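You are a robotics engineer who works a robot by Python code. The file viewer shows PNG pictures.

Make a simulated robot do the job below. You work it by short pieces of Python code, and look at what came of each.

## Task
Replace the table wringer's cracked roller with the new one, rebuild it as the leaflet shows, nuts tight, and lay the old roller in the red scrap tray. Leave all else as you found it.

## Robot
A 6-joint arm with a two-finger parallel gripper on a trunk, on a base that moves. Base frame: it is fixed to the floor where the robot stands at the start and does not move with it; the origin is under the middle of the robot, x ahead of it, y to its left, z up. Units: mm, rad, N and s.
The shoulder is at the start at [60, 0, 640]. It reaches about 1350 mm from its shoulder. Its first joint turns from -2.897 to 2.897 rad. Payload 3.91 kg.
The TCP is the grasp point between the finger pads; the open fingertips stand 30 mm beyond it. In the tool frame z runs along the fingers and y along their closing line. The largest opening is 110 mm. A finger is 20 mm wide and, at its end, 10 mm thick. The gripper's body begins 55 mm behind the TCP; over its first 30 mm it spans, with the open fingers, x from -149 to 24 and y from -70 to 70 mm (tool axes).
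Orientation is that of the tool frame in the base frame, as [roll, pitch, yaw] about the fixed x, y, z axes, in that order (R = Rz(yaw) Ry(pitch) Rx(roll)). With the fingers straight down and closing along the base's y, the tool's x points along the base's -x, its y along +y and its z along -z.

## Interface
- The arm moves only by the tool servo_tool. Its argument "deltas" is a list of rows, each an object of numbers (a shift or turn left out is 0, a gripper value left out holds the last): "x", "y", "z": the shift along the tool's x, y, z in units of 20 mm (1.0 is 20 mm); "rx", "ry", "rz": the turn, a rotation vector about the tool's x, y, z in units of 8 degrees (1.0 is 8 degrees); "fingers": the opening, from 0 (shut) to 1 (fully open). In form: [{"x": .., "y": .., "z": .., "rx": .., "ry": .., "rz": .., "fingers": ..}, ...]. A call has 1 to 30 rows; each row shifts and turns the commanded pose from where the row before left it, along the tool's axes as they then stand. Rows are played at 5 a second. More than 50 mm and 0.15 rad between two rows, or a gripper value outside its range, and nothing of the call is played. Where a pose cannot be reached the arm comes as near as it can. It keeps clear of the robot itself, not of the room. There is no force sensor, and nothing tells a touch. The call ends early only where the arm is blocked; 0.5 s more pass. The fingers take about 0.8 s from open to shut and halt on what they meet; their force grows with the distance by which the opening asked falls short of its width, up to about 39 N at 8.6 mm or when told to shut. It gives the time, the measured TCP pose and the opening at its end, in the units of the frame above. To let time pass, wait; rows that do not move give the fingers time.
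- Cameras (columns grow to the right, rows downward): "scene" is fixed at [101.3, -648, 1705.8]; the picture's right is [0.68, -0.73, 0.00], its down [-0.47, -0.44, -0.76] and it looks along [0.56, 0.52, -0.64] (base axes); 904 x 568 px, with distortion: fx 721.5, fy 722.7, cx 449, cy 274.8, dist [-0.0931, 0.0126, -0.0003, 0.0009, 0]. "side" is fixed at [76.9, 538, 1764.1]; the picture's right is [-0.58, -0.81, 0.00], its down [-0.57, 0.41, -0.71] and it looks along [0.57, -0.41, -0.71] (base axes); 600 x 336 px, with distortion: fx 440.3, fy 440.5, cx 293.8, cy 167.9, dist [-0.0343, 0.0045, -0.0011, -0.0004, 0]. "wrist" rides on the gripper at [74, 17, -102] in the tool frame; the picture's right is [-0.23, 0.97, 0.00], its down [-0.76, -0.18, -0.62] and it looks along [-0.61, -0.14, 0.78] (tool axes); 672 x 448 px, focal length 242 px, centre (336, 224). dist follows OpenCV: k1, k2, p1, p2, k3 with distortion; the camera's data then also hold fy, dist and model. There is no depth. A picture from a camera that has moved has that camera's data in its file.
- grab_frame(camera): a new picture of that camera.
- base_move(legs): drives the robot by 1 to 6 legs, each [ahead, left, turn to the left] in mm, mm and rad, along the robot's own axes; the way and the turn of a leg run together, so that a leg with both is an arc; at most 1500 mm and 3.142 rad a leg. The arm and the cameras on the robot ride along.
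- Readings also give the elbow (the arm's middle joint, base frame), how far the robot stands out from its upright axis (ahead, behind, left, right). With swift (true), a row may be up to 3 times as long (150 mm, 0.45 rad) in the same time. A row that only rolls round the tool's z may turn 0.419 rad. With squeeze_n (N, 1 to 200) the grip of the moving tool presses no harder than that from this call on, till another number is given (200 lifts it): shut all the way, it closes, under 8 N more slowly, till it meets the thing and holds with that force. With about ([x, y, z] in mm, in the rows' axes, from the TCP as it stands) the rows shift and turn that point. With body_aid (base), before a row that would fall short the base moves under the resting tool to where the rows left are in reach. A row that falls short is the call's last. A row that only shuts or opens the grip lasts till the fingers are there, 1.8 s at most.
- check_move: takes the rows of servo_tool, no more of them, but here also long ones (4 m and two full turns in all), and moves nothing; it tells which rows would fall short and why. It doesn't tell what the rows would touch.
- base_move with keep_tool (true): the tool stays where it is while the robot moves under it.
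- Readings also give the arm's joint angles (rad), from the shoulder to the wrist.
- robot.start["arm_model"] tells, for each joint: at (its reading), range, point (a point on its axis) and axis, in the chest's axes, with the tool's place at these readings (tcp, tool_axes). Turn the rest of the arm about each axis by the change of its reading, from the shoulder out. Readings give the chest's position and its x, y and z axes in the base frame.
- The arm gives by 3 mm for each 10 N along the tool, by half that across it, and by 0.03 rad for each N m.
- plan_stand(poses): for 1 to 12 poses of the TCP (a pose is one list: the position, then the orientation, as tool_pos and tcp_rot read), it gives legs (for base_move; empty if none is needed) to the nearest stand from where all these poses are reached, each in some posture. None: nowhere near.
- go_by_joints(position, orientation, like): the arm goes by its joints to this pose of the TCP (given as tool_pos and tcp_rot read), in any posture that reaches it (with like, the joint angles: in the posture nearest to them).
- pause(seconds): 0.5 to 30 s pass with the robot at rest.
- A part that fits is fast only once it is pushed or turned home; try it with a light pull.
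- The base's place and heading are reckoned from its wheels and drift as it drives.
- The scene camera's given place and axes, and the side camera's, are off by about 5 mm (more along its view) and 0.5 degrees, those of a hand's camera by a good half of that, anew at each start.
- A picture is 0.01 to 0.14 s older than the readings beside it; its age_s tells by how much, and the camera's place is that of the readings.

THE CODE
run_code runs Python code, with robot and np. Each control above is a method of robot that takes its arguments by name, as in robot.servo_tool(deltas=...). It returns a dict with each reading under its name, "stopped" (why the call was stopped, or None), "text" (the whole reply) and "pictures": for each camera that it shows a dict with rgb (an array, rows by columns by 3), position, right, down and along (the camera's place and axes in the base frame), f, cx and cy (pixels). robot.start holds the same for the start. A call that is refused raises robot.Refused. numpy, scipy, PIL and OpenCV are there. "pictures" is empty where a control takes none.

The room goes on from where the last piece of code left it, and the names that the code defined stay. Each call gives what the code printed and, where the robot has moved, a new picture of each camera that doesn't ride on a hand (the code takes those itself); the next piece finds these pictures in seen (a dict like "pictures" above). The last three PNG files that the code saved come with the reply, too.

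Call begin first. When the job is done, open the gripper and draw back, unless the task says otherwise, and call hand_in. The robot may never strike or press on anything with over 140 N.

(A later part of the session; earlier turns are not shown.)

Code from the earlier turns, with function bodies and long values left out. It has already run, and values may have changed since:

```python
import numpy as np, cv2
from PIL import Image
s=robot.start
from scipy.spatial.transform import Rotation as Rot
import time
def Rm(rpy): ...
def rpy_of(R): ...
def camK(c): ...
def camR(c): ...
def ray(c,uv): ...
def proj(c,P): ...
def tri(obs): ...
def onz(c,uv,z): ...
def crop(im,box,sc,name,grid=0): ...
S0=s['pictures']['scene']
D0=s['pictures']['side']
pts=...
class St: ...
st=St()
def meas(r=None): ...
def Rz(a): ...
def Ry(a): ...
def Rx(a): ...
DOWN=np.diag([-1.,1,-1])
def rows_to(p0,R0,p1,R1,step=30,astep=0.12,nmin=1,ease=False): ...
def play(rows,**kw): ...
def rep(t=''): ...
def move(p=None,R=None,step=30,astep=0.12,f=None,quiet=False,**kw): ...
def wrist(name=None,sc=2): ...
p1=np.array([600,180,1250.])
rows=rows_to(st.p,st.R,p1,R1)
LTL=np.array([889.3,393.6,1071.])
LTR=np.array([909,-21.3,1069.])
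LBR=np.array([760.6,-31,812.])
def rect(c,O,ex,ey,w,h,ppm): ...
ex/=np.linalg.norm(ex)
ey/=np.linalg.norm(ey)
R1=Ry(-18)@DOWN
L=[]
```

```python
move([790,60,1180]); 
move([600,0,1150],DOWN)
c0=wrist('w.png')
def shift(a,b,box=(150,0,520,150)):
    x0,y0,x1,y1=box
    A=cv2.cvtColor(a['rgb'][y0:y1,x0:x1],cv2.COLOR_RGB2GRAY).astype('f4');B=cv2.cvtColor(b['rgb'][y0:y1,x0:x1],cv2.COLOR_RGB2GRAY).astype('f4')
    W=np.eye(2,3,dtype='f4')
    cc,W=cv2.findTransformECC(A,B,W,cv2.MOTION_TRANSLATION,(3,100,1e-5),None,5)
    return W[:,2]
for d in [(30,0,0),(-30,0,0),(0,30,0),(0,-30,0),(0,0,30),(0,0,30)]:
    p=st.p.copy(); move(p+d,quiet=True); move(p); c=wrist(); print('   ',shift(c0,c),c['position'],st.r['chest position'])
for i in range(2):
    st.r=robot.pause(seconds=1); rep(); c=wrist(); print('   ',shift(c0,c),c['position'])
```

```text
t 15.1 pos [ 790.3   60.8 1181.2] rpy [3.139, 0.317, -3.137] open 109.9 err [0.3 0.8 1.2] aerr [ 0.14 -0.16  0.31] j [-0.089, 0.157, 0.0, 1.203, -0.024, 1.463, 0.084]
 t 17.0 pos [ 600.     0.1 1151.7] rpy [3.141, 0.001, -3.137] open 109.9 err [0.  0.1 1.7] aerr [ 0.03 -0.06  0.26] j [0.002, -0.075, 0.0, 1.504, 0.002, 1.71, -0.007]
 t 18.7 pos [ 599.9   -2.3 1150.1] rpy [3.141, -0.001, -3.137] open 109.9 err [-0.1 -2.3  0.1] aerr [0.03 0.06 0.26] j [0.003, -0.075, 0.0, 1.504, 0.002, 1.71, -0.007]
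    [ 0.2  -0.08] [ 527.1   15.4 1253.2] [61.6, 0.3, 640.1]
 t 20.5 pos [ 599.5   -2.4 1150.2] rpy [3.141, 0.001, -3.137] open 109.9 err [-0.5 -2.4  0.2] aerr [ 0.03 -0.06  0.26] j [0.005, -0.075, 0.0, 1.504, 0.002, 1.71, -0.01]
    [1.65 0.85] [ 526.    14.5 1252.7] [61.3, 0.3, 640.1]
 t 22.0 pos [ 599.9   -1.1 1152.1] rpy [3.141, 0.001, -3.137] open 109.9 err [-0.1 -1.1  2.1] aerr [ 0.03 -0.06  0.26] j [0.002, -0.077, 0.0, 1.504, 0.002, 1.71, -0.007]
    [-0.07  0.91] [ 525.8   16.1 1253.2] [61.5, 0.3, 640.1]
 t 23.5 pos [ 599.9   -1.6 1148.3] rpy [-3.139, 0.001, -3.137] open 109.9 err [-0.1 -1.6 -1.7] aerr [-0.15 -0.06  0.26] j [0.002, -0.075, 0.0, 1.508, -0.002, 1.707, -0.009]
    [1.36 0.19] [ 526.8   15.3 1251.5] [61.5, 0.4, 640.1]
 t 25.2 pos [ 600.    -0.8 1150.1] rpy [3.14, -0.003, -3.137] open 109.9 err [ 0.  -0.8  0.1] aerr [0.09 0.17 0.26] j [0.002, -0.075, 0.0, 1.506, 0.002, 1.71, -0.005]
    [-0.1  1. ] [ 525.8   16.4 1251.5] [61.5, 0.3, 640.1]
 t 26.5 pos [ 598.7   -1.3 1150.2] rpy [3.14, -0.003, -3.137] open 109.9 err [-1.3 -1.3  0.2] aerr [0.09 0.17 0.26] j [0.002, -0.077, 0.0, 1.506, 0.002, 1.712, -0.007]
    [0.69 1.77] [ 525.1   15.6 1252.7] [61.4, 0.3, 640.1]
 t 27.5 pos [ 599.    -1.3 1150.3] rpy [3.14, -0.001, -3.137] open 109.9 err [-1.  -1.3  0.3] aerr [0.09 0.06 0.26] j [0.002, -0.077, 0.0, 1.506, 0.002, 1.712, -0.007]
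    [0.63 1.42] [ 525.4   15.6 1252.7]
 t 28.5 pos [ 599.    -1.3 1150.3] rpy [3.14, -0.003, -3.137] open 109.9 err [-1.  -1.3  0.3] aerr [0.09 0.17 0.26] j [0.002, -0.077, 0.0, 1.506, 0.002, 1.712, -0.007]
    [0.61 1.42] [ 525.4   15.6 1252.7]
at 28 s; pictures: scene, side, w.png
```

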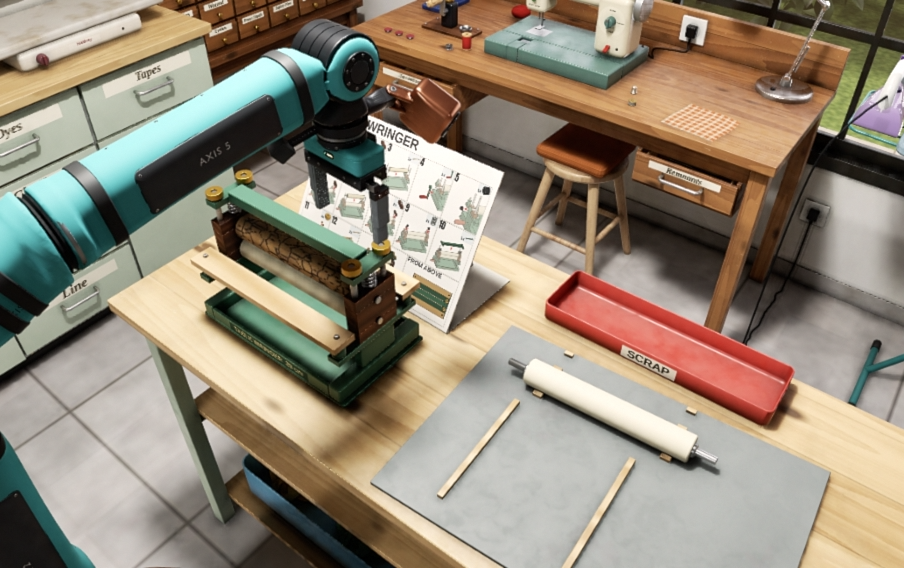

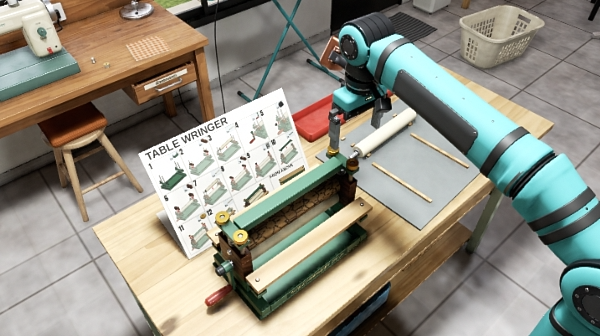

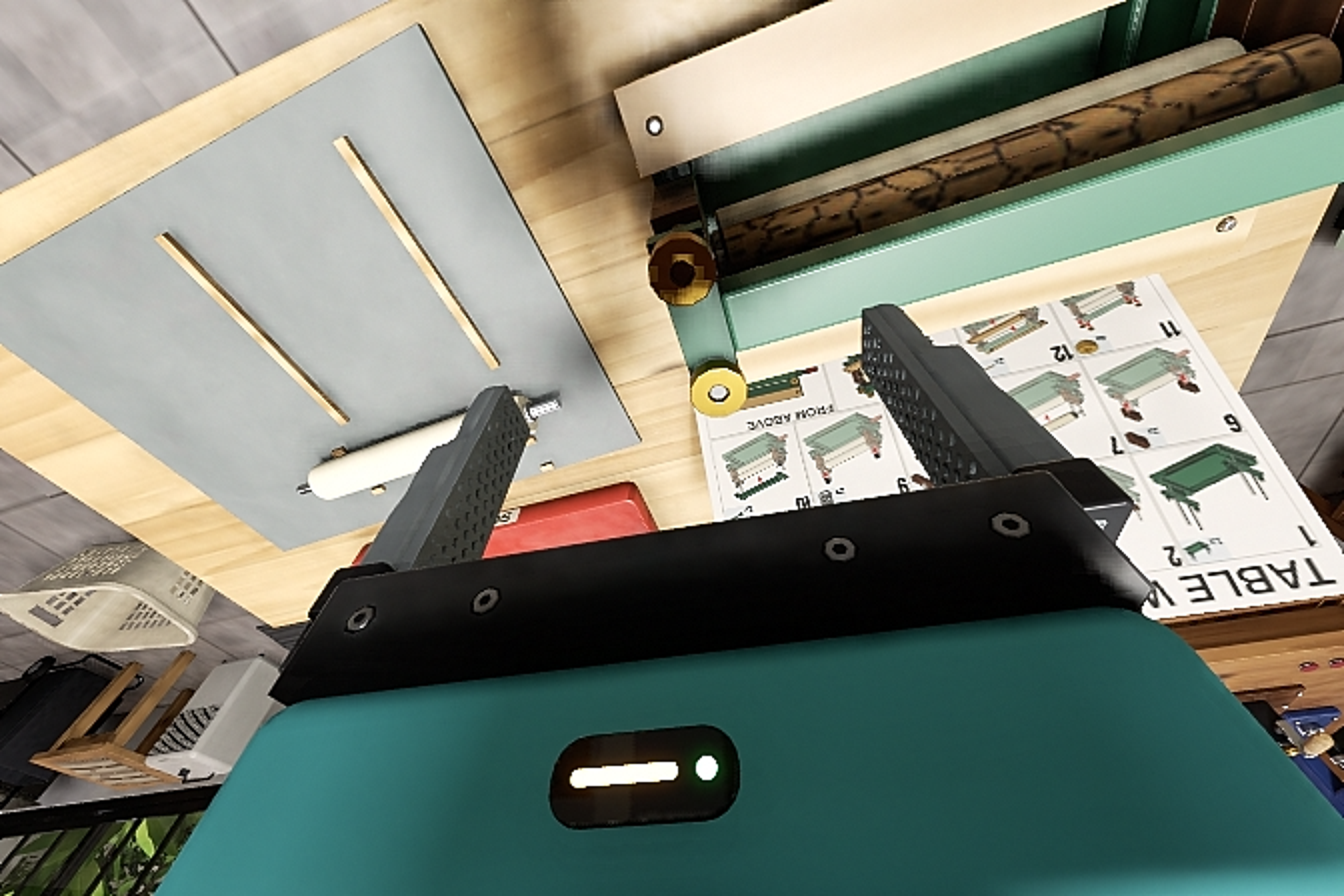

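```python
V=[]
def snap(name=None,sc=2):
    c=wrist(name,sc); c=dict(c); c['cp']=st.p.copy(); c['cR']=st.R.copy(); c['mp'],c['mR']=meas(); c['open']=st.r['opening']; c['j']=st.r['joint angles']; V.append(c); return c
def T(yaw,tilt=0,roll=0):  # tilt>0: fingers lean away from camera side (towards tool -x)
    return Rz(yaw)@Ry(-tilt)@Rx(roll)@DOWN
views=[((610,0,1110),T(0)),((620,-20,1110),T(50)),((625,0,1110),T(100)),((625,20,1120),T(150)),((625,0,1130),T(60,20)),((625,30,1110),T(-50)),((630,30,1110),T(-100)),((640,10,1120),T(-150)),
((620,160,1200),T(-90,0)),((600,330,1110),T(-140)),((600,340,1110),T(-90)),((590,320,1110),T(-40)),((590,320,1110),T(0)),((590,310,1110),T(50)),((595,300,1110),T(100)),((560,160,1170),T(0,20))]
for p,R in views:
    if not move(p,R,astep=0.14): break
    snap()
def sheet(cs,name,cols=3,h=300):
    ims=[c['rgb'][:h] for c in cs]
    while len(ims)%cols: ims.append(ims[0]*0)
    Image.fromarray(np.vstack([np.hstack(ims[i:i+cols]) for i in range(0,len(ims),cols)])).save(name)
sheet(V[:8],'a.png',2);sheet(V[8:],'b.png',2)
```

```text
 t 29.4 pos [ 610.7   -0.8 1110.1] rpy [3.14, -0.003, -3.137] open 109.9 err [ 0.7 -0.8  0.1] aerr [0.09 0.17 0.26] j [0.003, -0.072, 0.0, 1.574, 0.002, 1.637, -0.007]
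 t 31.2 pos [ 620.6  -19.9 1110.4] rpy [3.142, -0.002, -2.264] open 109.9 err [0.6 0.1 0.4] aerr [-0.1   0.06  0.28] j [0.035, -0.054, 0.0, 1.557, -0.002, 1.637, -0.913]
 t 33.3 pos [ 625.1   -1.3 1110.4] rpy [3.14, 0.002, -1.393] open 109.9 err [ 0.1 -1.3  0.4] aerr [0.1  0.11 0.19] j [0.003, -0.045, 0.0, 1.548, 0.0, 1.639, -1.752]
 t 35.2 pos [ 626.1   19.7 1119. ] rpy [-3.138, -0.002, -0.523] open 109.9 err [ 1.1 -0.3 -1. ] aerr [ 0.12 -0.2   0.03] j [-0.033, -0.044, 0.0, 1.529, 0.005, 1.651, -2.585]
 t 38.1 pos [ 624.9   -1.5 1130.3] rpy [3.139, 0.352, -2.095] open 109.9 err [-0.1 -1.5  0.3] aerr [0.22 0.04 0.02] j [0.117, -0.096, 0.0, 1.585, 0.323, 1.511, -1.162]
 t 41.4 pos [ 623.3   29.7 1109.8] rpy [-3.141, 0.002, 2.267] open 109.9 err [-1.7 -0.3 -0.2] aerr [-0.11 -0.05 -0.11] j [-0.054, -0.045, 0.0, 1.548, -0.003, 1.635, 0.929]
 t 43.2 pos [ 629.    30.5 1111.4] rpy [3.141, -0.003, 1.395] open 109.9 err [-1.   0.5  1.4] aerr [ 0.16 -0.06 -0.07] j [-0.052, -0.038, 0.0, 1.538, 0.002, 1.637, 1.798]
 t 45.0 pos [ 639.8    9.  1120.9] rpy [3.141, 0.001, 0.524] open 109.9 err [-0.2 -1.   0.9] aerr [-0.06  0.03  0.02] j [-0.017, -0.019, 0.0, 1.501, -0.002, 1.656, 2.635]
 t 47.1 pos [ 620.6  160.7 1200.2] rpy [3.137, 0.001, 1.572] open 109.9 err [0.6 0.7 0.2] aerr [-0.06 -0.26  0.07] j [-0.279, 0.019, 0.0, 1.309, -0.002, 1.805, 1.848]
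 t 49.8 pos [ 600.5  329.3 1111.3] rpy [-3.139, 0.006, 0.698] open 109.9 err [ 0.5 -0.7  1.3] aerr [-0.11  0.36 -0.01] j [-0.548, 0.07, 0.0, 1.421, 0.002, 1.651, 2.991]
 t 51.7 pos [ 600.2  339.8 1111. ] rpy [-3.141, -0.004, 1.571] open 109.9 err [ 0.2 -0.2  1. ] aerr [0.23 0.03 0.01] j [-0.562, 0.079, 0.0, 1.408, 0.003, 1.651, 2.131]
 t 53.6 pos [ 590.1  319.8 1111.4] rpy [-3.142, -0.001, 2.449] open 109.9 err [ 0.1 -0.2  1.4] aerr [0.05 0.03 0.32] j [-0.543, 0.045, 0.0, 1.449, 0.002, 1.646, 1.239]
 t 54.9 pos [ 588.7  319.  1110.1] rpy [-3.141, -0.003, -3.139] open 109.9 err [-1.3 -1.   0.1] aerr [-0.03  0.17  0.15] j [-0.545, 0.045, 0.0, 1.45, 0.0, 1.648, 0.543]
 t 56.8 pos [ 589.1  310.4 1109.7] rpy [-3.138, -0.002, -2.269] open 109.9 err [-0.9  0.4 -0.3] aerr [-0.22 -0.08 -0.  ] j [-0.532, 0.037, 0.0, 1.459, -0.005, 1.644, -0.339]
 t 58.6 pos [ 595.5  299.4 1110.2] rpy [-3.138, -0.002, -1.392] open 109.9 err [ 0.5 -0.6  0.2] aerr [-0.08 -0.22  0.24] j [-0.513, 0.033, 0.0, 1.463, -0.002, 1.639, -1.236]
 t 62.0 pos [ 558.7  159.7 1170.3] rpy [3.138, 0.352, 3.138] open 109.9 err [-1.3 -0.3  0.3] aerr [ 0.19 -0.17 -0.14] j [-0.358, -0.209, 0.0, 1.616, -0.122, 1.401, 0.363]
at 62 s; pictures: scene, side, a.png, b.png
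```

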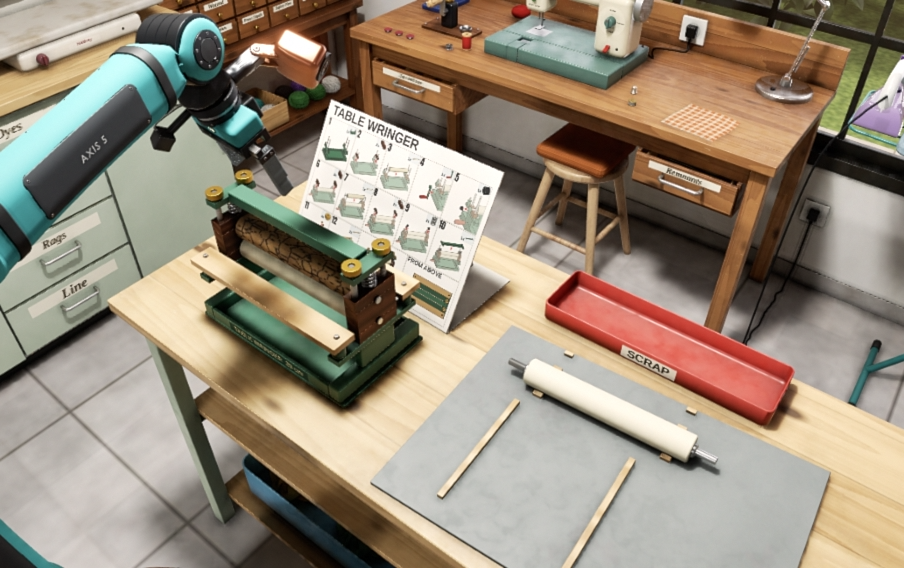

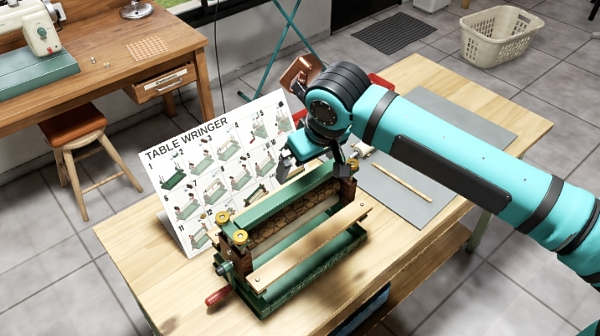

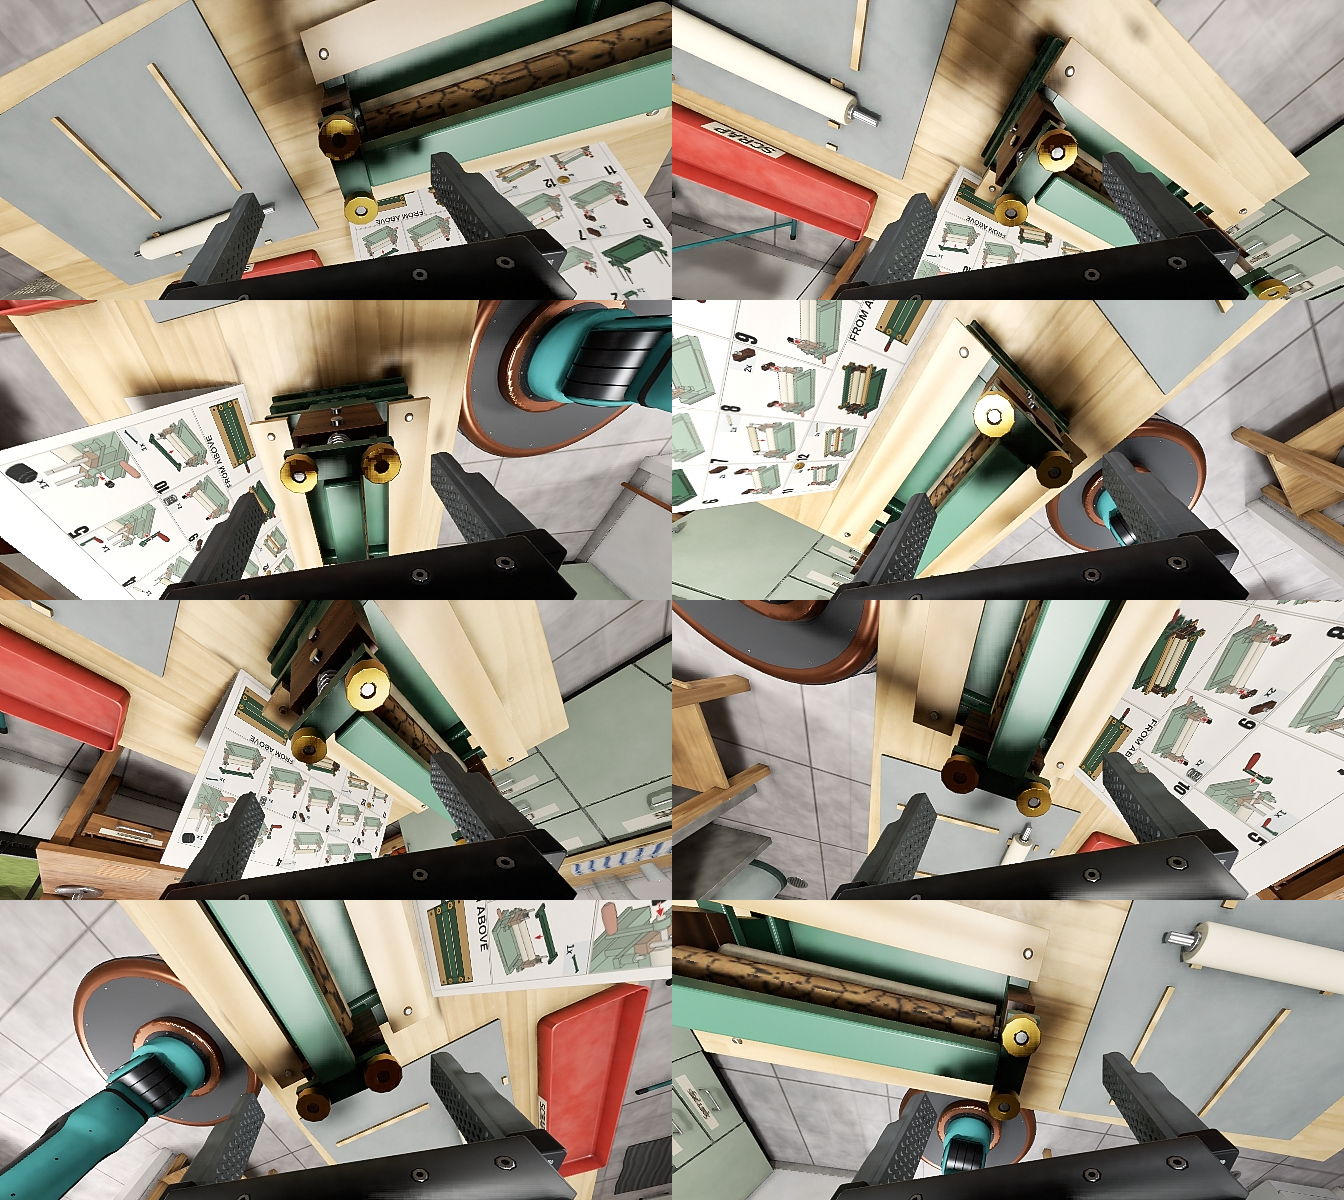

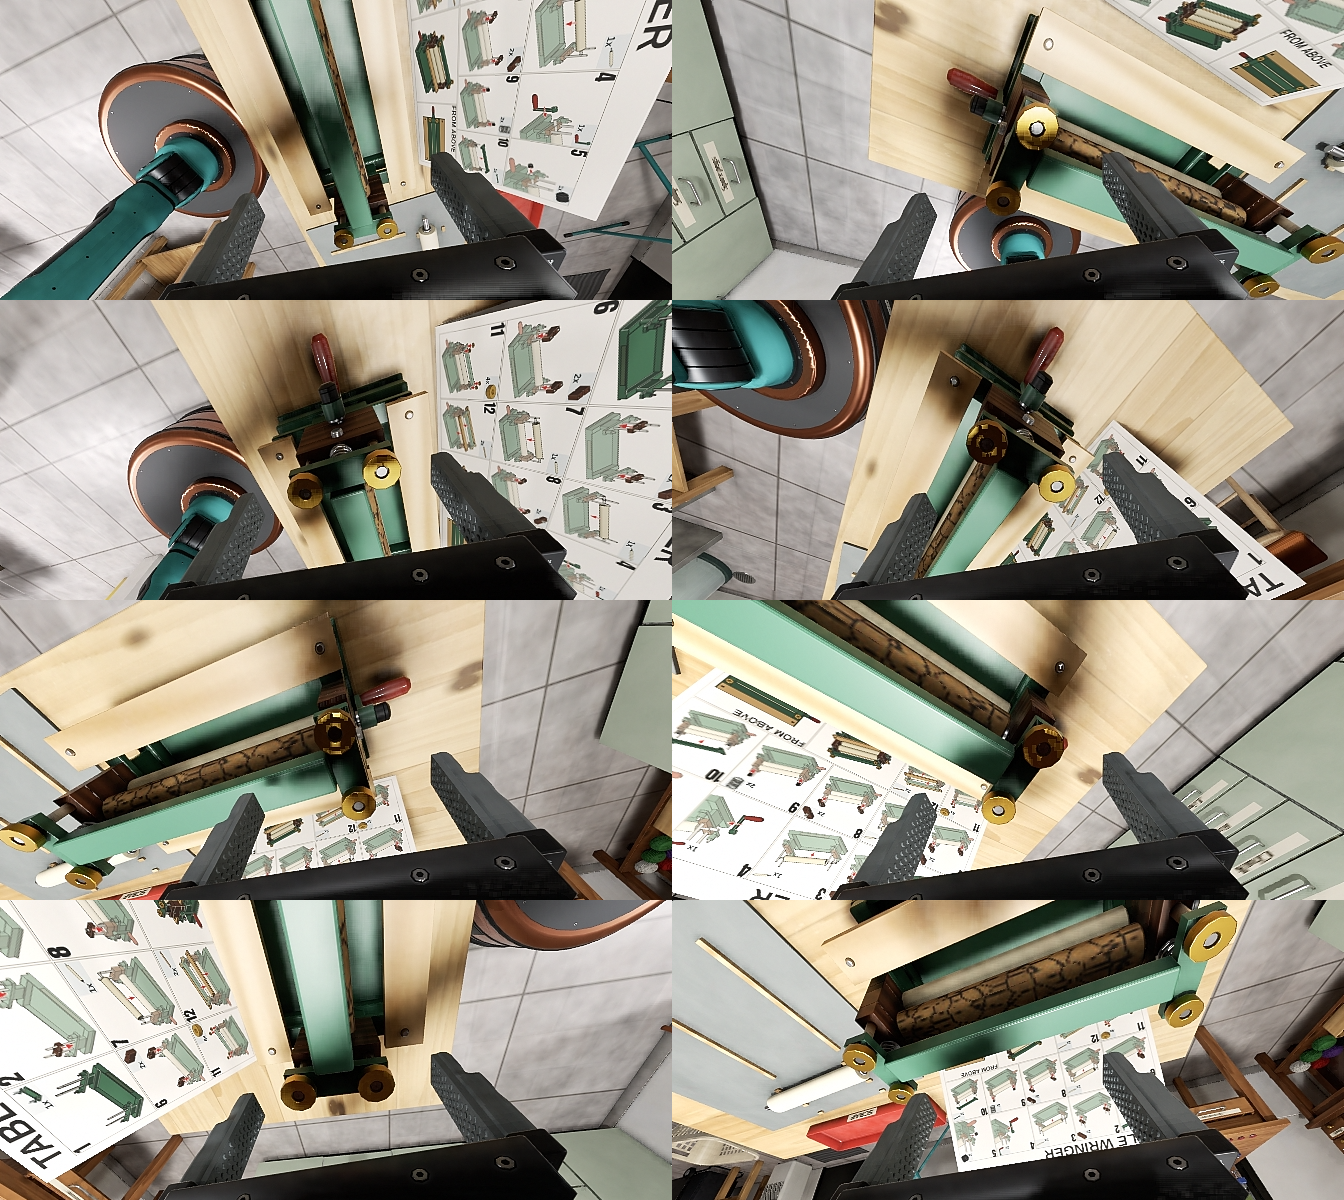

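```python
hs=[];hR=[]
for c in V:
    hs.append(c['mR'].T@(c['position']-c['mp'])); hR.append(c['mR'].T@camR(c).T)
HT0=np.mean(hs,0); HR0=Rot.from_matrix(hR).mean().as_matrix(); print(HT0,np.std(hs,0));print(HR0.T, np.degrees([np.linalg.norm(Rot.from_matrix(HR0.T@r).as_rotvec()) for r in hR]))
HT,HR,FW=HT0.copy(),HR0.copy(),241.5
def cam_at(p,R,rgb=None):
    M=R@HR
    return dict(position=p+R@HT,right=M[:,0],down=M[:,1],along=M[:,2],f=FW,cx=CX,cy=CY,rgb=rgb)
CX,CY=335.5,223.5
def cc(c,w=0.0):
    p=c['cp']*(1-w)+c['mp']*w
    R=Rot.from_rotvec(w*Rot.from_matrix(c['mR']@c['cR'].T).as_rotvec()).as_matrix()@c['cR']
    return cam_at(p,R,c['rgb'])
NUT={'NR':np.array([591.5,-0.4,1047.]),'FR':np.array([655.3,5.9,1047.]),'NL':np.array([565.3,317.8,1047.]),'FL':np.array([628.5,322.6,1047.])}
def top(c,P,half=25,ppm=4):  # plan view: up=+x, left=+y
    return rect(c,np.array(P)+[half,half,0],np.array([0,-1.,0]),np.array([-1.,0,0]),2*half,2*half,ppm)
tiles=[];idx=[]
for k,P in NUT.items():
    for i,c in enumerate(V):
        C=cc(c,.5);uv=proj(C,P)[0]
        if 20<uv[0]<650 and 15<uv[1]<235 and (C['along']@(P-C['position']))<220:
            t=top(C,P).copy(); cv2.putText(t,f'{k}{i}',(2,14),0,.5,(255,0,255),1); cv2.drawMarker(t,(100,100),(255,0,0),0,10); tiles.append(t); idx.append((k,i))
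def tile(ts,name,cols):
    ts=list(ts)
    while len(ts)%cols: ts.append(ts[0]*0)
    Image.fromarray(np.vstack([np.hstack(ts[i:i+cols]) for i in range(0,len(ts),cols)])).save(name)
tile(tiles,'a.png',7)
```

```text
[  73.31   17.26 -102.43] [0.79 0.79 0.59]
[[-0.23  0.97  0.  ]
 [-0.76 -0.18 -0.62]
 [-0.61 -0.14  0.78]] [0.13 0.08 0.12 0.22 0.13 0.09 0.03 0.18 0.12 0.26 0.13 0.21 0.17 0.17 0.1  0.2 ]
at 62 s; pictures: a.png
```

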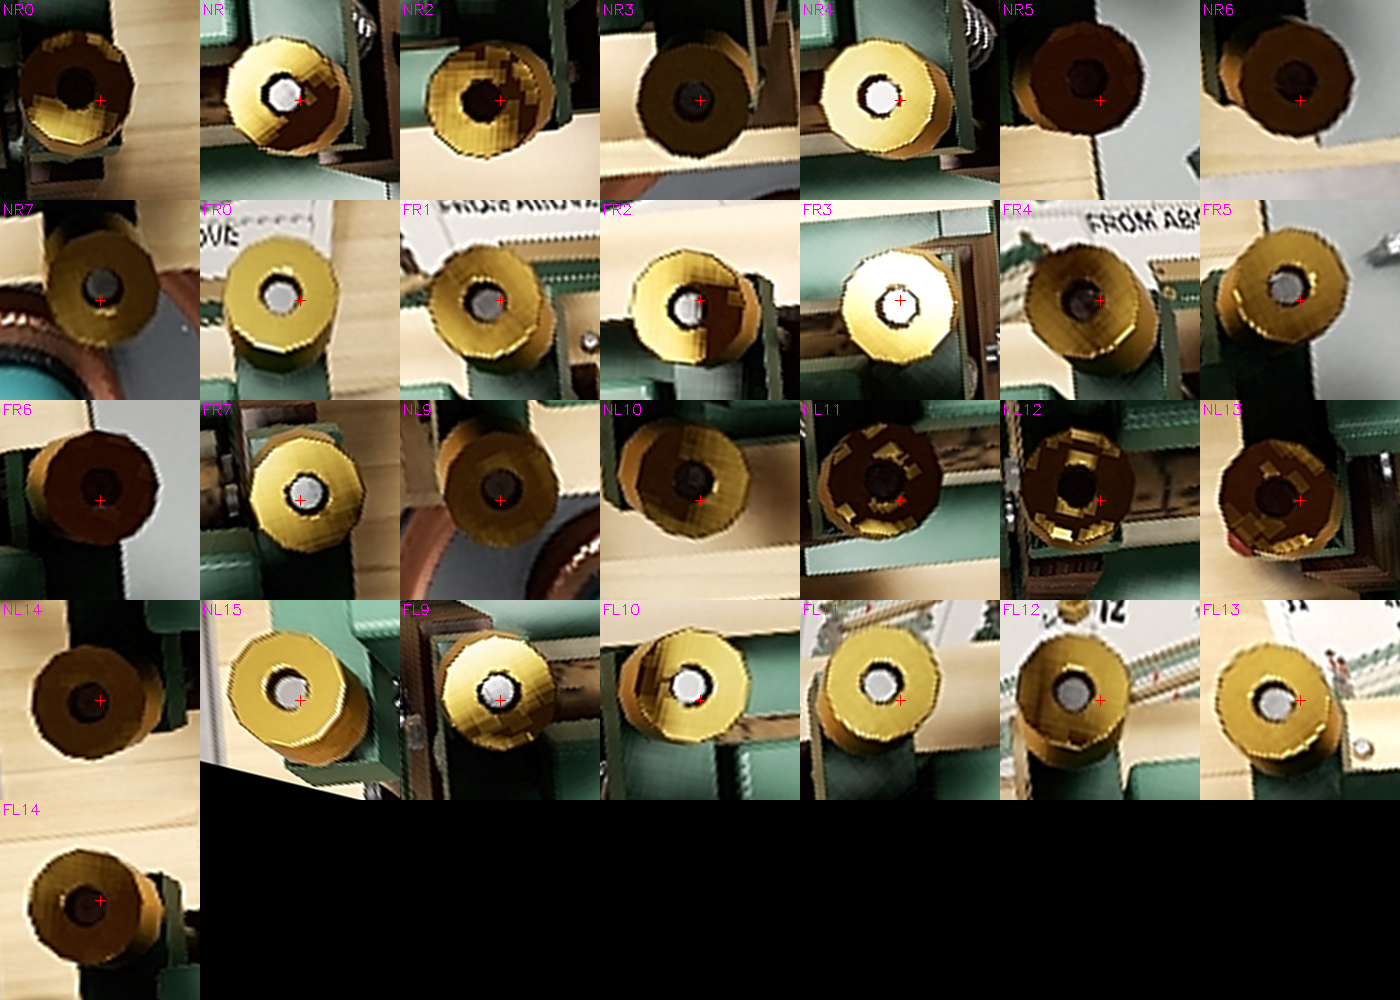

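```python
from scipy.optimize import least_squares
from scipy.sparse import lil_matrix
cen=[(77,89),(82,95),(83,101),(93,101),(79,96),(87,79),(98,81),(103,89),(81,94),(85,101),(87,106),(97,106),(82,101),(92,86),(101,88),(107,95),(101,89),(94,81),(85,80),(78,86),(76,96),(88,102),(86,89),(99,94),(91,85),(82,83),(74,89),(72,101),(85,106)]
names=list(NUT); obs=[]
for (k,i),(u,v) in zip(idx,cen):
    P=NUT[k]+[(100-v)/4,(100-u)/4,0]; obs.append((i,names.index(k),proj(cc(V[i],.5),P)[0]))
# SIFT tracks
mask=np.zeros((448,672),np.uint8); mask[:]=255
cv2.fillPoly(mask,[np.array([(60,448),(130,335),(175,275),(240,185),(272,195),(262,265),(440,238),(422,150),(450,145),(490,170),(575,240),(590,305),(672,410),(672,448)])],0)
sift=cv2.SIFT_create(contrastThreshold=0.02)
F=[]
for c in V:
    g=cv2.cvtColor(c['rgb'],cv2.COLOR_RGB2GRAY); kp,de=sift.detectAndCompute(g,mask); F.append((np.array([k.pt for k in kp])-0.25,de))
bf=cv2.BFMatcher(); par={}
def find(a):
    while par.setdefault(a,a)!=a: a=par[a]
    return a
for i in range(len(V)):
    for j in range(i+1,len(V)):
        for m,n in bf.knnMatch(F[i][1],F[j][1],k=2):
            if m.distance<0.7*n.distance:
                Ci,Cj=cc(V[i],.5),cc(V[j],.5);ua,ub=F[i][0][m.queryIdx],F[j][0][m.trainIdx]
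                P,e=tri([(Ci,ua),(Cj,ub)])
                if Ci['along']@(P-Ci['position'])>80 and P[2]>780 and np.linalg.norm(proj(Ci,P)[0]-ua)<4: par[find((i,m.queryIdx))]=find((j,m.trainIdx))
tr={}
for a in list(par): tr.setdefault(find(a),[]).append(a)
PTS=[NUT[k].copy() for k in names]
for t in tr.values():
    if len(set(a[0] for a in t))<len(t): continue
    o=[(cc(V[i],.5),F[i][0][k]) for i,k in t]; P,e=tri(o)
    if max(np.linalg.norm(proj(C,P)[0]-u) for C,u in o)<6:
        for i,k in t: obs.append((i,len(PTS),F[i][0][k]))
        PTS.append(P)
print(len(PTS),len(obs),np.bincount([o[0] for o in obs]))
oi=np.array([o[0] for o in obs]);oj=np.array([o[1] for o in obs]);ou=np.array([o[2] for o in obs]);nv=len(V)
Pp=np.array([(c['cp']+c['mp'])/2 for c in V]);PR=np.array([Rot.from_matrix([c['cR'],c['mR']]).mean().as_matrix() for c in V])
wt=np.where(oj<4,1/0.3,1/0.6)
def res(x):
    ht=HT0+x[:3];hr=HR0@Rot.from_rotvec(x[3:6]/200).as_matrix();f=241.5+x[6]
    d=x[7:7+6*nv].reshape(nv,6);P=x[7+6*nv:].reshape(-1,3)
    R=Rot.from_rotvec(d[:,3:]/200).as_matrix()@PR;pos=Pp+d[:,:3]+R@ht;M=R@hr
    Q=np.einsum('nji,nj->ni',M[oi],P[oj]-pos[oi]);uv=Q[:,:2]/Q[:,2:]*f+[CX,CY]
    return np.r_[((uv-ou)*wt[:,None]).ravel(),(d/[.7,.7,.7,.5,.5,.5]).ravel(),x[:3]/3,x[3:6]/1.2,x[6]/0.3]
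x0=np.r_[np.zeros(7+6*nv),np.ravel(PTS)]
sp=lil_matrix((len(res(x0)),len(x0)),dtype=int)
for n in range(len(obs)):
    sp[2*n:2*n+2,:7]=1;sp[2*n:2*n+2,7+6*oi[n]:13+6*oi[n]]=1;k=7+6*nv+3*oj[n];sp[2*n:2*n+2,k:k+3]=1
n0=2*len(obs)
for k in range(6*nv): sp[n0+k,7+k]=1
for k in range(7): sp[n0+6*nv+k,k]=1
t0=time.time();sol=least_squares(res,x0,jac_sparsity=sp,loss='soft_l1',x_scale='jac',max_nfev=60);x=sol.x
print(time.time()-t0,x[:7]);print(x[7:7+6*nv].reshape(nv,6));print(x[7+6*nv:].reshape(-1,3)[:4])
rr=res(x)[:n0].reshape(-1,2)/wt[:,None];print(np.sqrt((rr[oj<4]**2).mean()),np.median(abs(rr)))
```

```text
328 800 [65 32 66 48 71 64 24  5 82 12 69 16 39 74 45 88]
2.0301856994628906 [ 3.27 -1.67 -0.86 -0.06 -0.71  0.13 -0.04]
[[ 1.09 -0.56 -0.21 -0.18  0.02  0.57]
 [-0.23  0.44  0.36 -0.44 -0.1  -1.16]
 [-0.44 -0.42  0.12  0.04  0.18  0.23]
 [-0.91 -0.2  -0.46  0.41 -0.9  -0.01]
 [ 0.2  -0.23  0.08  0.57  0.25 -0.08]
 [ 0.26  0.49  0.21 -0.39 -0.4  -0.2 ]
 [ 0.1   0.3   0.31  0.37 -0.26  0.3 ]
 [-0.39  0.24  0.13 -0.02 -0.09  0.21]
 [ 0.69  0.46 -0.07  0.26 -0.23  0.73]
 [-0.51  0.76 -3.63 -4.19  0.27  0.04]
 [ 0.34  0.15  0.21  0.33  0.16  0.91]
 [ 0.24 -0.24 -0.66 -0.2   0.15 -0.07]
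 [-0.32 -0.2   1.81  0.33  0.47 -0.69]
 [ 0.18 -0.76  0.06 -0.12  0.03 -0.34]
 [-0.11  0.13 -0.37  0.7   0.14 -0.22]
 [-0.02 -0.34  0.13 -0.12 -0.16 -0.27]]
[[ 593.2     2.2  1044.41]
 [ 656.8     7.51 1044.49]
 [ 566.98  320.52 1043.77]
 [ 630.59  326.14 1044.  ]]
0.21946770269381582 0.0879980310155446
at 62 s; pictures: none, as the robot has not moved
```

```python
keep=(oi!=9)|(oj<4); wt=np.where(keep,wt,1e-3)
sol=least_squares(res,x0,jac_sparsity=sp,loss='soft_l1',x_scale='jac',max_nfev=200);x=sol.x;print(x[:7]);PN=x[7+6*nv:].reshape(-1,3)[:4];print(PN)
HT=HT0+x[:3];HR=HR0@Rot.from_rotvec(x[3:6]/200).as_matrix();print(HT)
WA=np.degrees(np.arctan2(-(PN[2]+PN[3]-PN[0]-PN[1])[0],(PN[2]+PN[3]-PN[0]-PN[1])[1]));WC=PN.mean(0)*[1,1,0];print(WA,WC)
def W(a,b,z): return WC+Rz(WA)@np.array([a,b,z],float)
def toW(P): return Rz(-WA)@(np.array(P)-WC)
print([toW(p) for p in PN])
move(W(0,-200,1180),T(WA+90,20))
move(W(0,-225,1060),T(WA+90,55),step=20)
c=snap(); crop(c['rgb'],(180,20,500,260),4.5,'a.png',20)
move(W(0,-225,1010),T(WA+90,65),step=20)
c=snap(); crop(c['rgb'],(180,20,500,260),4.5,'b.png',20)
```

```text
[ 3.07 -1.56 -0.97  0.16 -0.8  -0.   -0.02]
[[ 593.22    2.15 1044.46]
 [ 656.79    7.47 1044.52]
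 [ 566.72  320.6  1043.99]
 [ 630.33  326.17 1043.93]]
[  76.38   15.7  -103.4 ]
4.75206324144509 [611.76 164.1    0.  ]
[array([ -31.89, -159.86, 1044.46]), array([  31.89, -159.82, 1044.52]), array([ -31.93,  159.7 , 1043.99]), array([  31.93,  159.98, 1043.93])]
 t 65.4 pos [ 626.1  -35.9 1179.7] rpy [-3.137, 0.35, -1.489] open 109.9 err [-2.23 -0.69 -0.3 ] aerr [ 0.07 -0.24 -0.16] j [0.185, 0.0, 0.0, 1.391, 0.349, 1.822, -1.763]
 t 67.9 pos [ 629.7  -58.1 1058.4] rpy [-3.139, 0.961, -1.491] open 109.9 err [-0.7   2.03 -1.6 ] aerr [ 0.07 -0.08 -0.3 ] j [0.372, 0.047, 0.0, 1.7, 0.867, 1.822, -1.988]
 t 69.0 pos [ 630.3  -60.6 1009.8] rpy [-3.136, 1.133, -1.49] open 109.9 err [-0.1  -0.47 -0.2 ] aerr [-0.07 -0.14 -0.41] j [0.4, 0.086, 0.0, 1.805, 0.986, 1.834, -2.084]
at 69 s; pictures: scene, side, a.png, b.png
```

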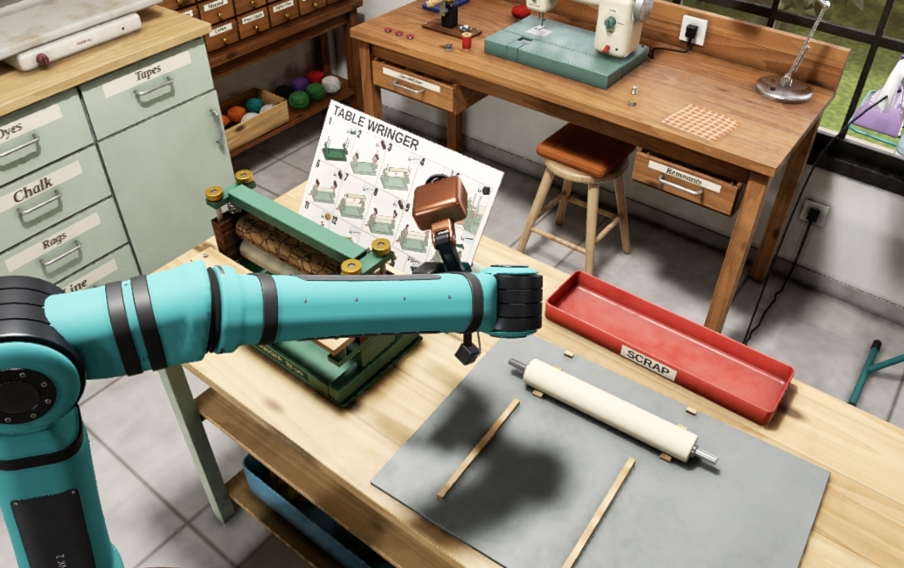

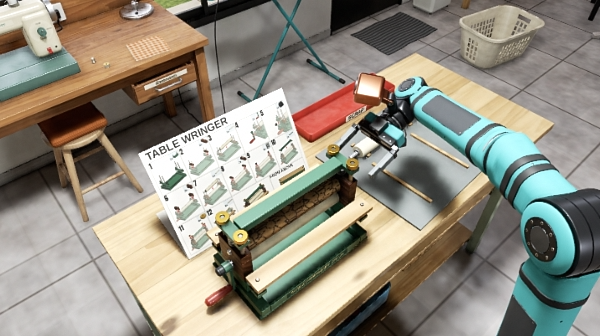

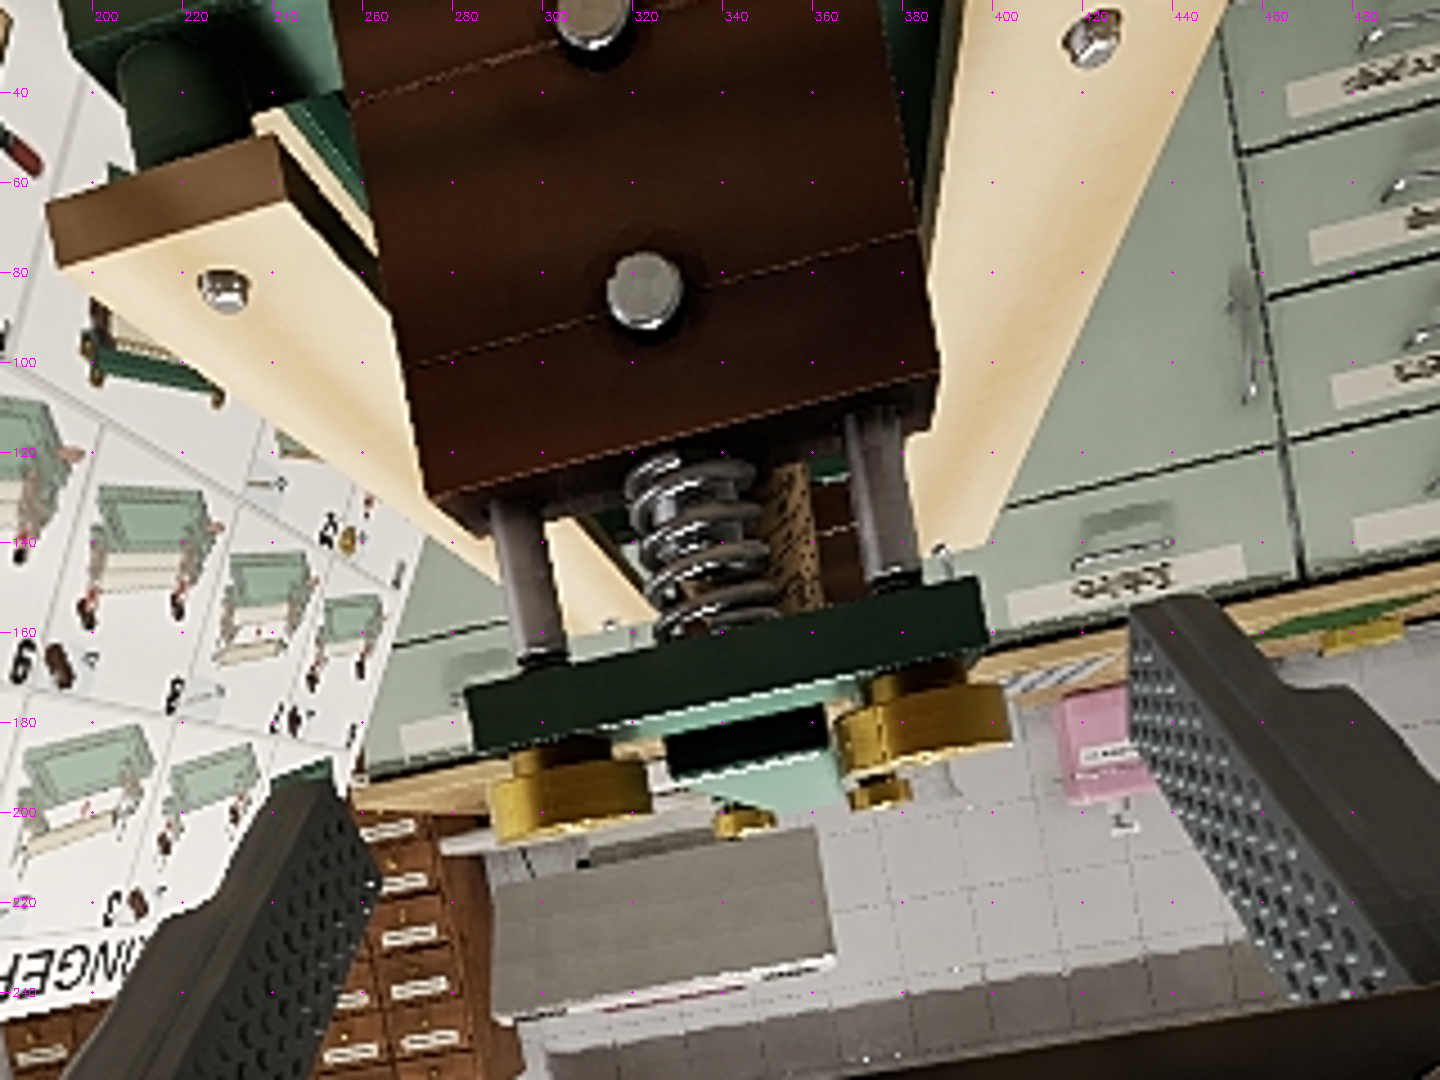

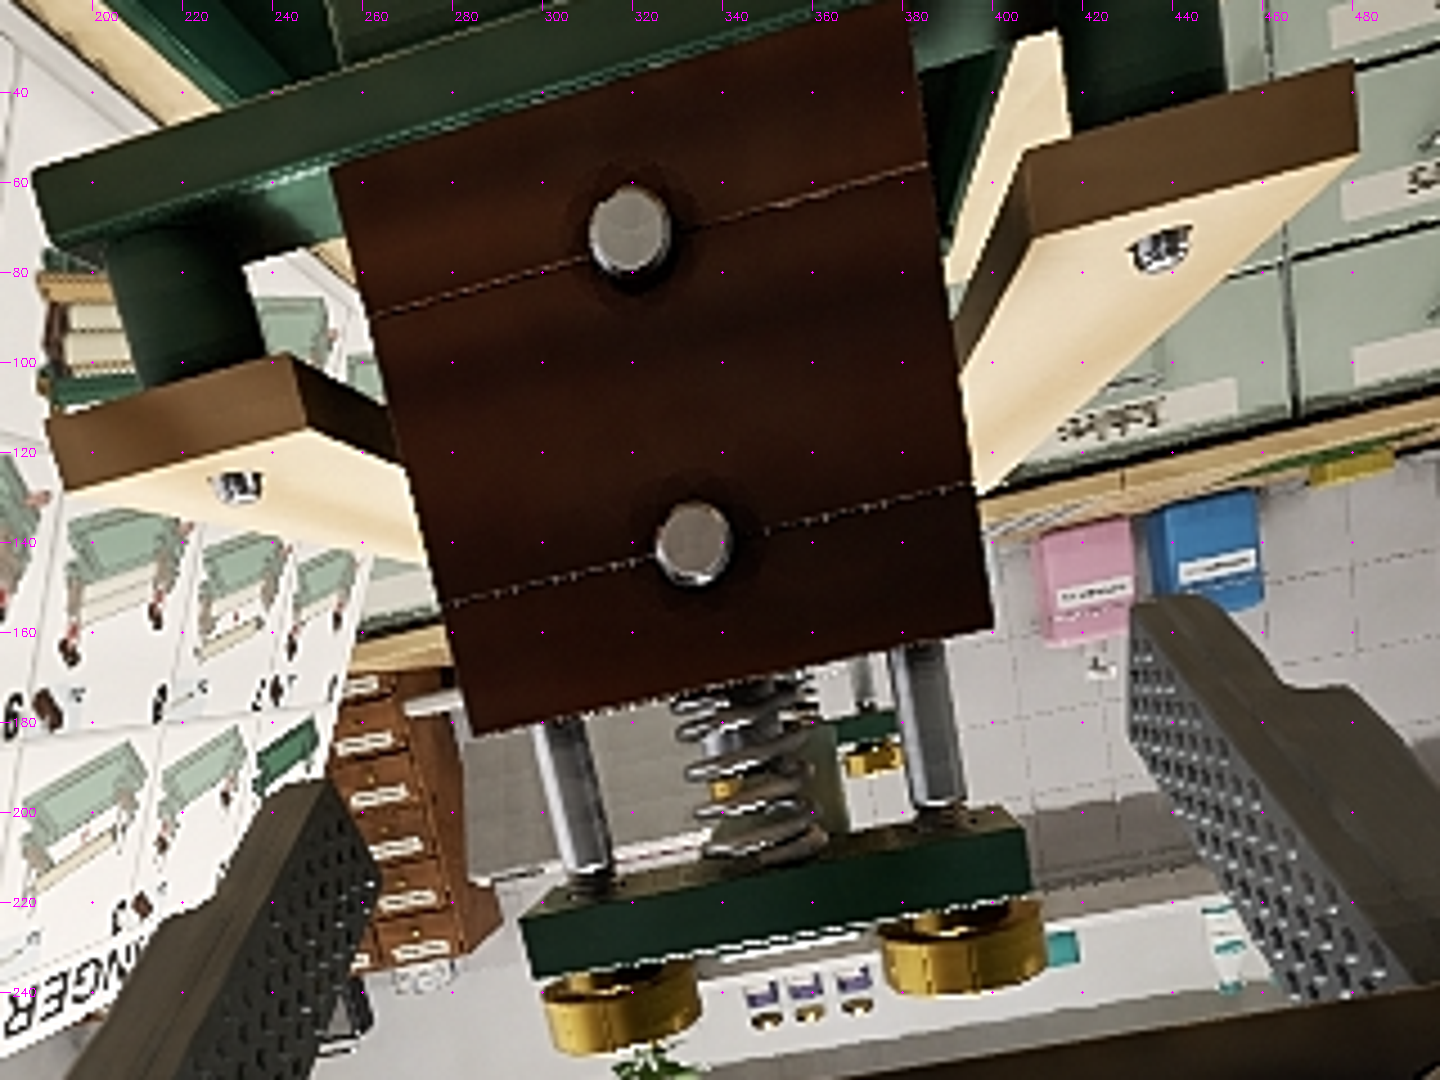

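```python
def gridimg(a,x0,y0,dx,dy,ppm,step=10):
    a=a.copy();h,w=a.shape[:2]
    xs=[v for v in range(-2000,2000,step) if 0<=(v-x0)*dx*ppm<w]; ys=[v for v in range(-2000,2000,step) if 0<=(v-y0)*dy*ppm<h]
    for v in xs: cv2.putText(a,str(v),(int((v-x0)*dx*ppm)-8,12),0,.38,(255,0,255),1)
    for v in ys: cv2.putText(a,str(v),(0,int((v-y0)*dy*ppm)+4),0,.38,(255,0,255),1)
    for u in xs:
        for v in ys: cv2.drawMarker(a,(int(round((u-x0)*dx*ppm)),int(round((v-y0)*dy*ppm))),(255,0,255),0,5)
    return a
EA=Rz(WA)@[1,0,0];EB=Rz(WA)@[0,1,0];EZ=np.array([0,0,1.])
def endview(C,b,a0=-60,a1=60,z0=900,z1=1060,ppm=6,g=1.0):
    im=rect(C,W(a0,b,z1),EA,-EZ,a1-a0,z1-z0,ppm); im=(255*(im/255.)**g).astype('u1')
    return gridimg(im,a0,z1,1,-1,ppm)
def sideview(C,a,b0,b1,z0=900,z1=1060,ppm=6,g=1.0):
    im=rect(C,W(a,b1,z1),-EB,-EZ,b1-b0,z1-z0,ppm); im=(255*(im/255.)**g).astype('u1')
    return gridimg(im,b1,z1,-1,-1,ppm)
def plan(C,z,a0,a1,b0,b1,ppm=6,g=1.0,step=10):
    im=rect(C,W(a1,b1,z),-EB,-EA,b1-b0,a1-a0,ppm); im=(255*(im/255.)**g).astype('u1')
    return gridimg(im,b1,a1,-1,-1,ppm,step)
def sv(name,*ims): Image.fromarray(np.hstack(ims)).save(name)
sv('a.png',endview(cc(V[-2],.5),-160,g=.6),endview(cc(V[-1],.5),-160,g=.6))
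sv('b.png',endview(cc(V[-2],.5),-173,g=.6),endview(cc(V[-1],.5),-173,g=.6))
A,B=cc(V[-2],.5),cc(V[-1],.5)
f=lambda u,v:(180+u/4.5-.5,20+v/4.5-.5)
for n,a,b in [('blk top far',(427,499),(474,738)),('blk top near',(940,371),(994,627)),('shaft',(643,288),(695,541)),('bar top far',(473,753),(535,977)),('bar top near',(986,650),(1030,893)),('bar low far',(465,690),(519,916)),('bar low near',(980,577),(1025,825)),('board',(287,198),(311,428))]:
    P,e=tri([(A,f(*a)),(B,f(*b))]);print(n,toW(P),e)
```

```text
blk top far [  42.47 -174.3   987.39] [0.4, 0.4]
blk top near [ -42.62 -174.22  987.35] [0.3, 0.3]
shaft [  -0.13 -178.38  965.52] [0.6, 0.6]
bar top far [  43.35 -172.67 1029.88] [0.8, 0.8]
bar top near [ -42.57 -171.79 1030.59] [0.3, 0.3]
bar low far [  43.52 -171.11 1018.89] [0.4, 0.4]
bar low near [ -43.43 -172.01 1019.18] [0.2, 0.2]
board [  54.65 -177.53  936.38] [0.5, 0.5]
at 69 s; pictures: a.png, b.png
```

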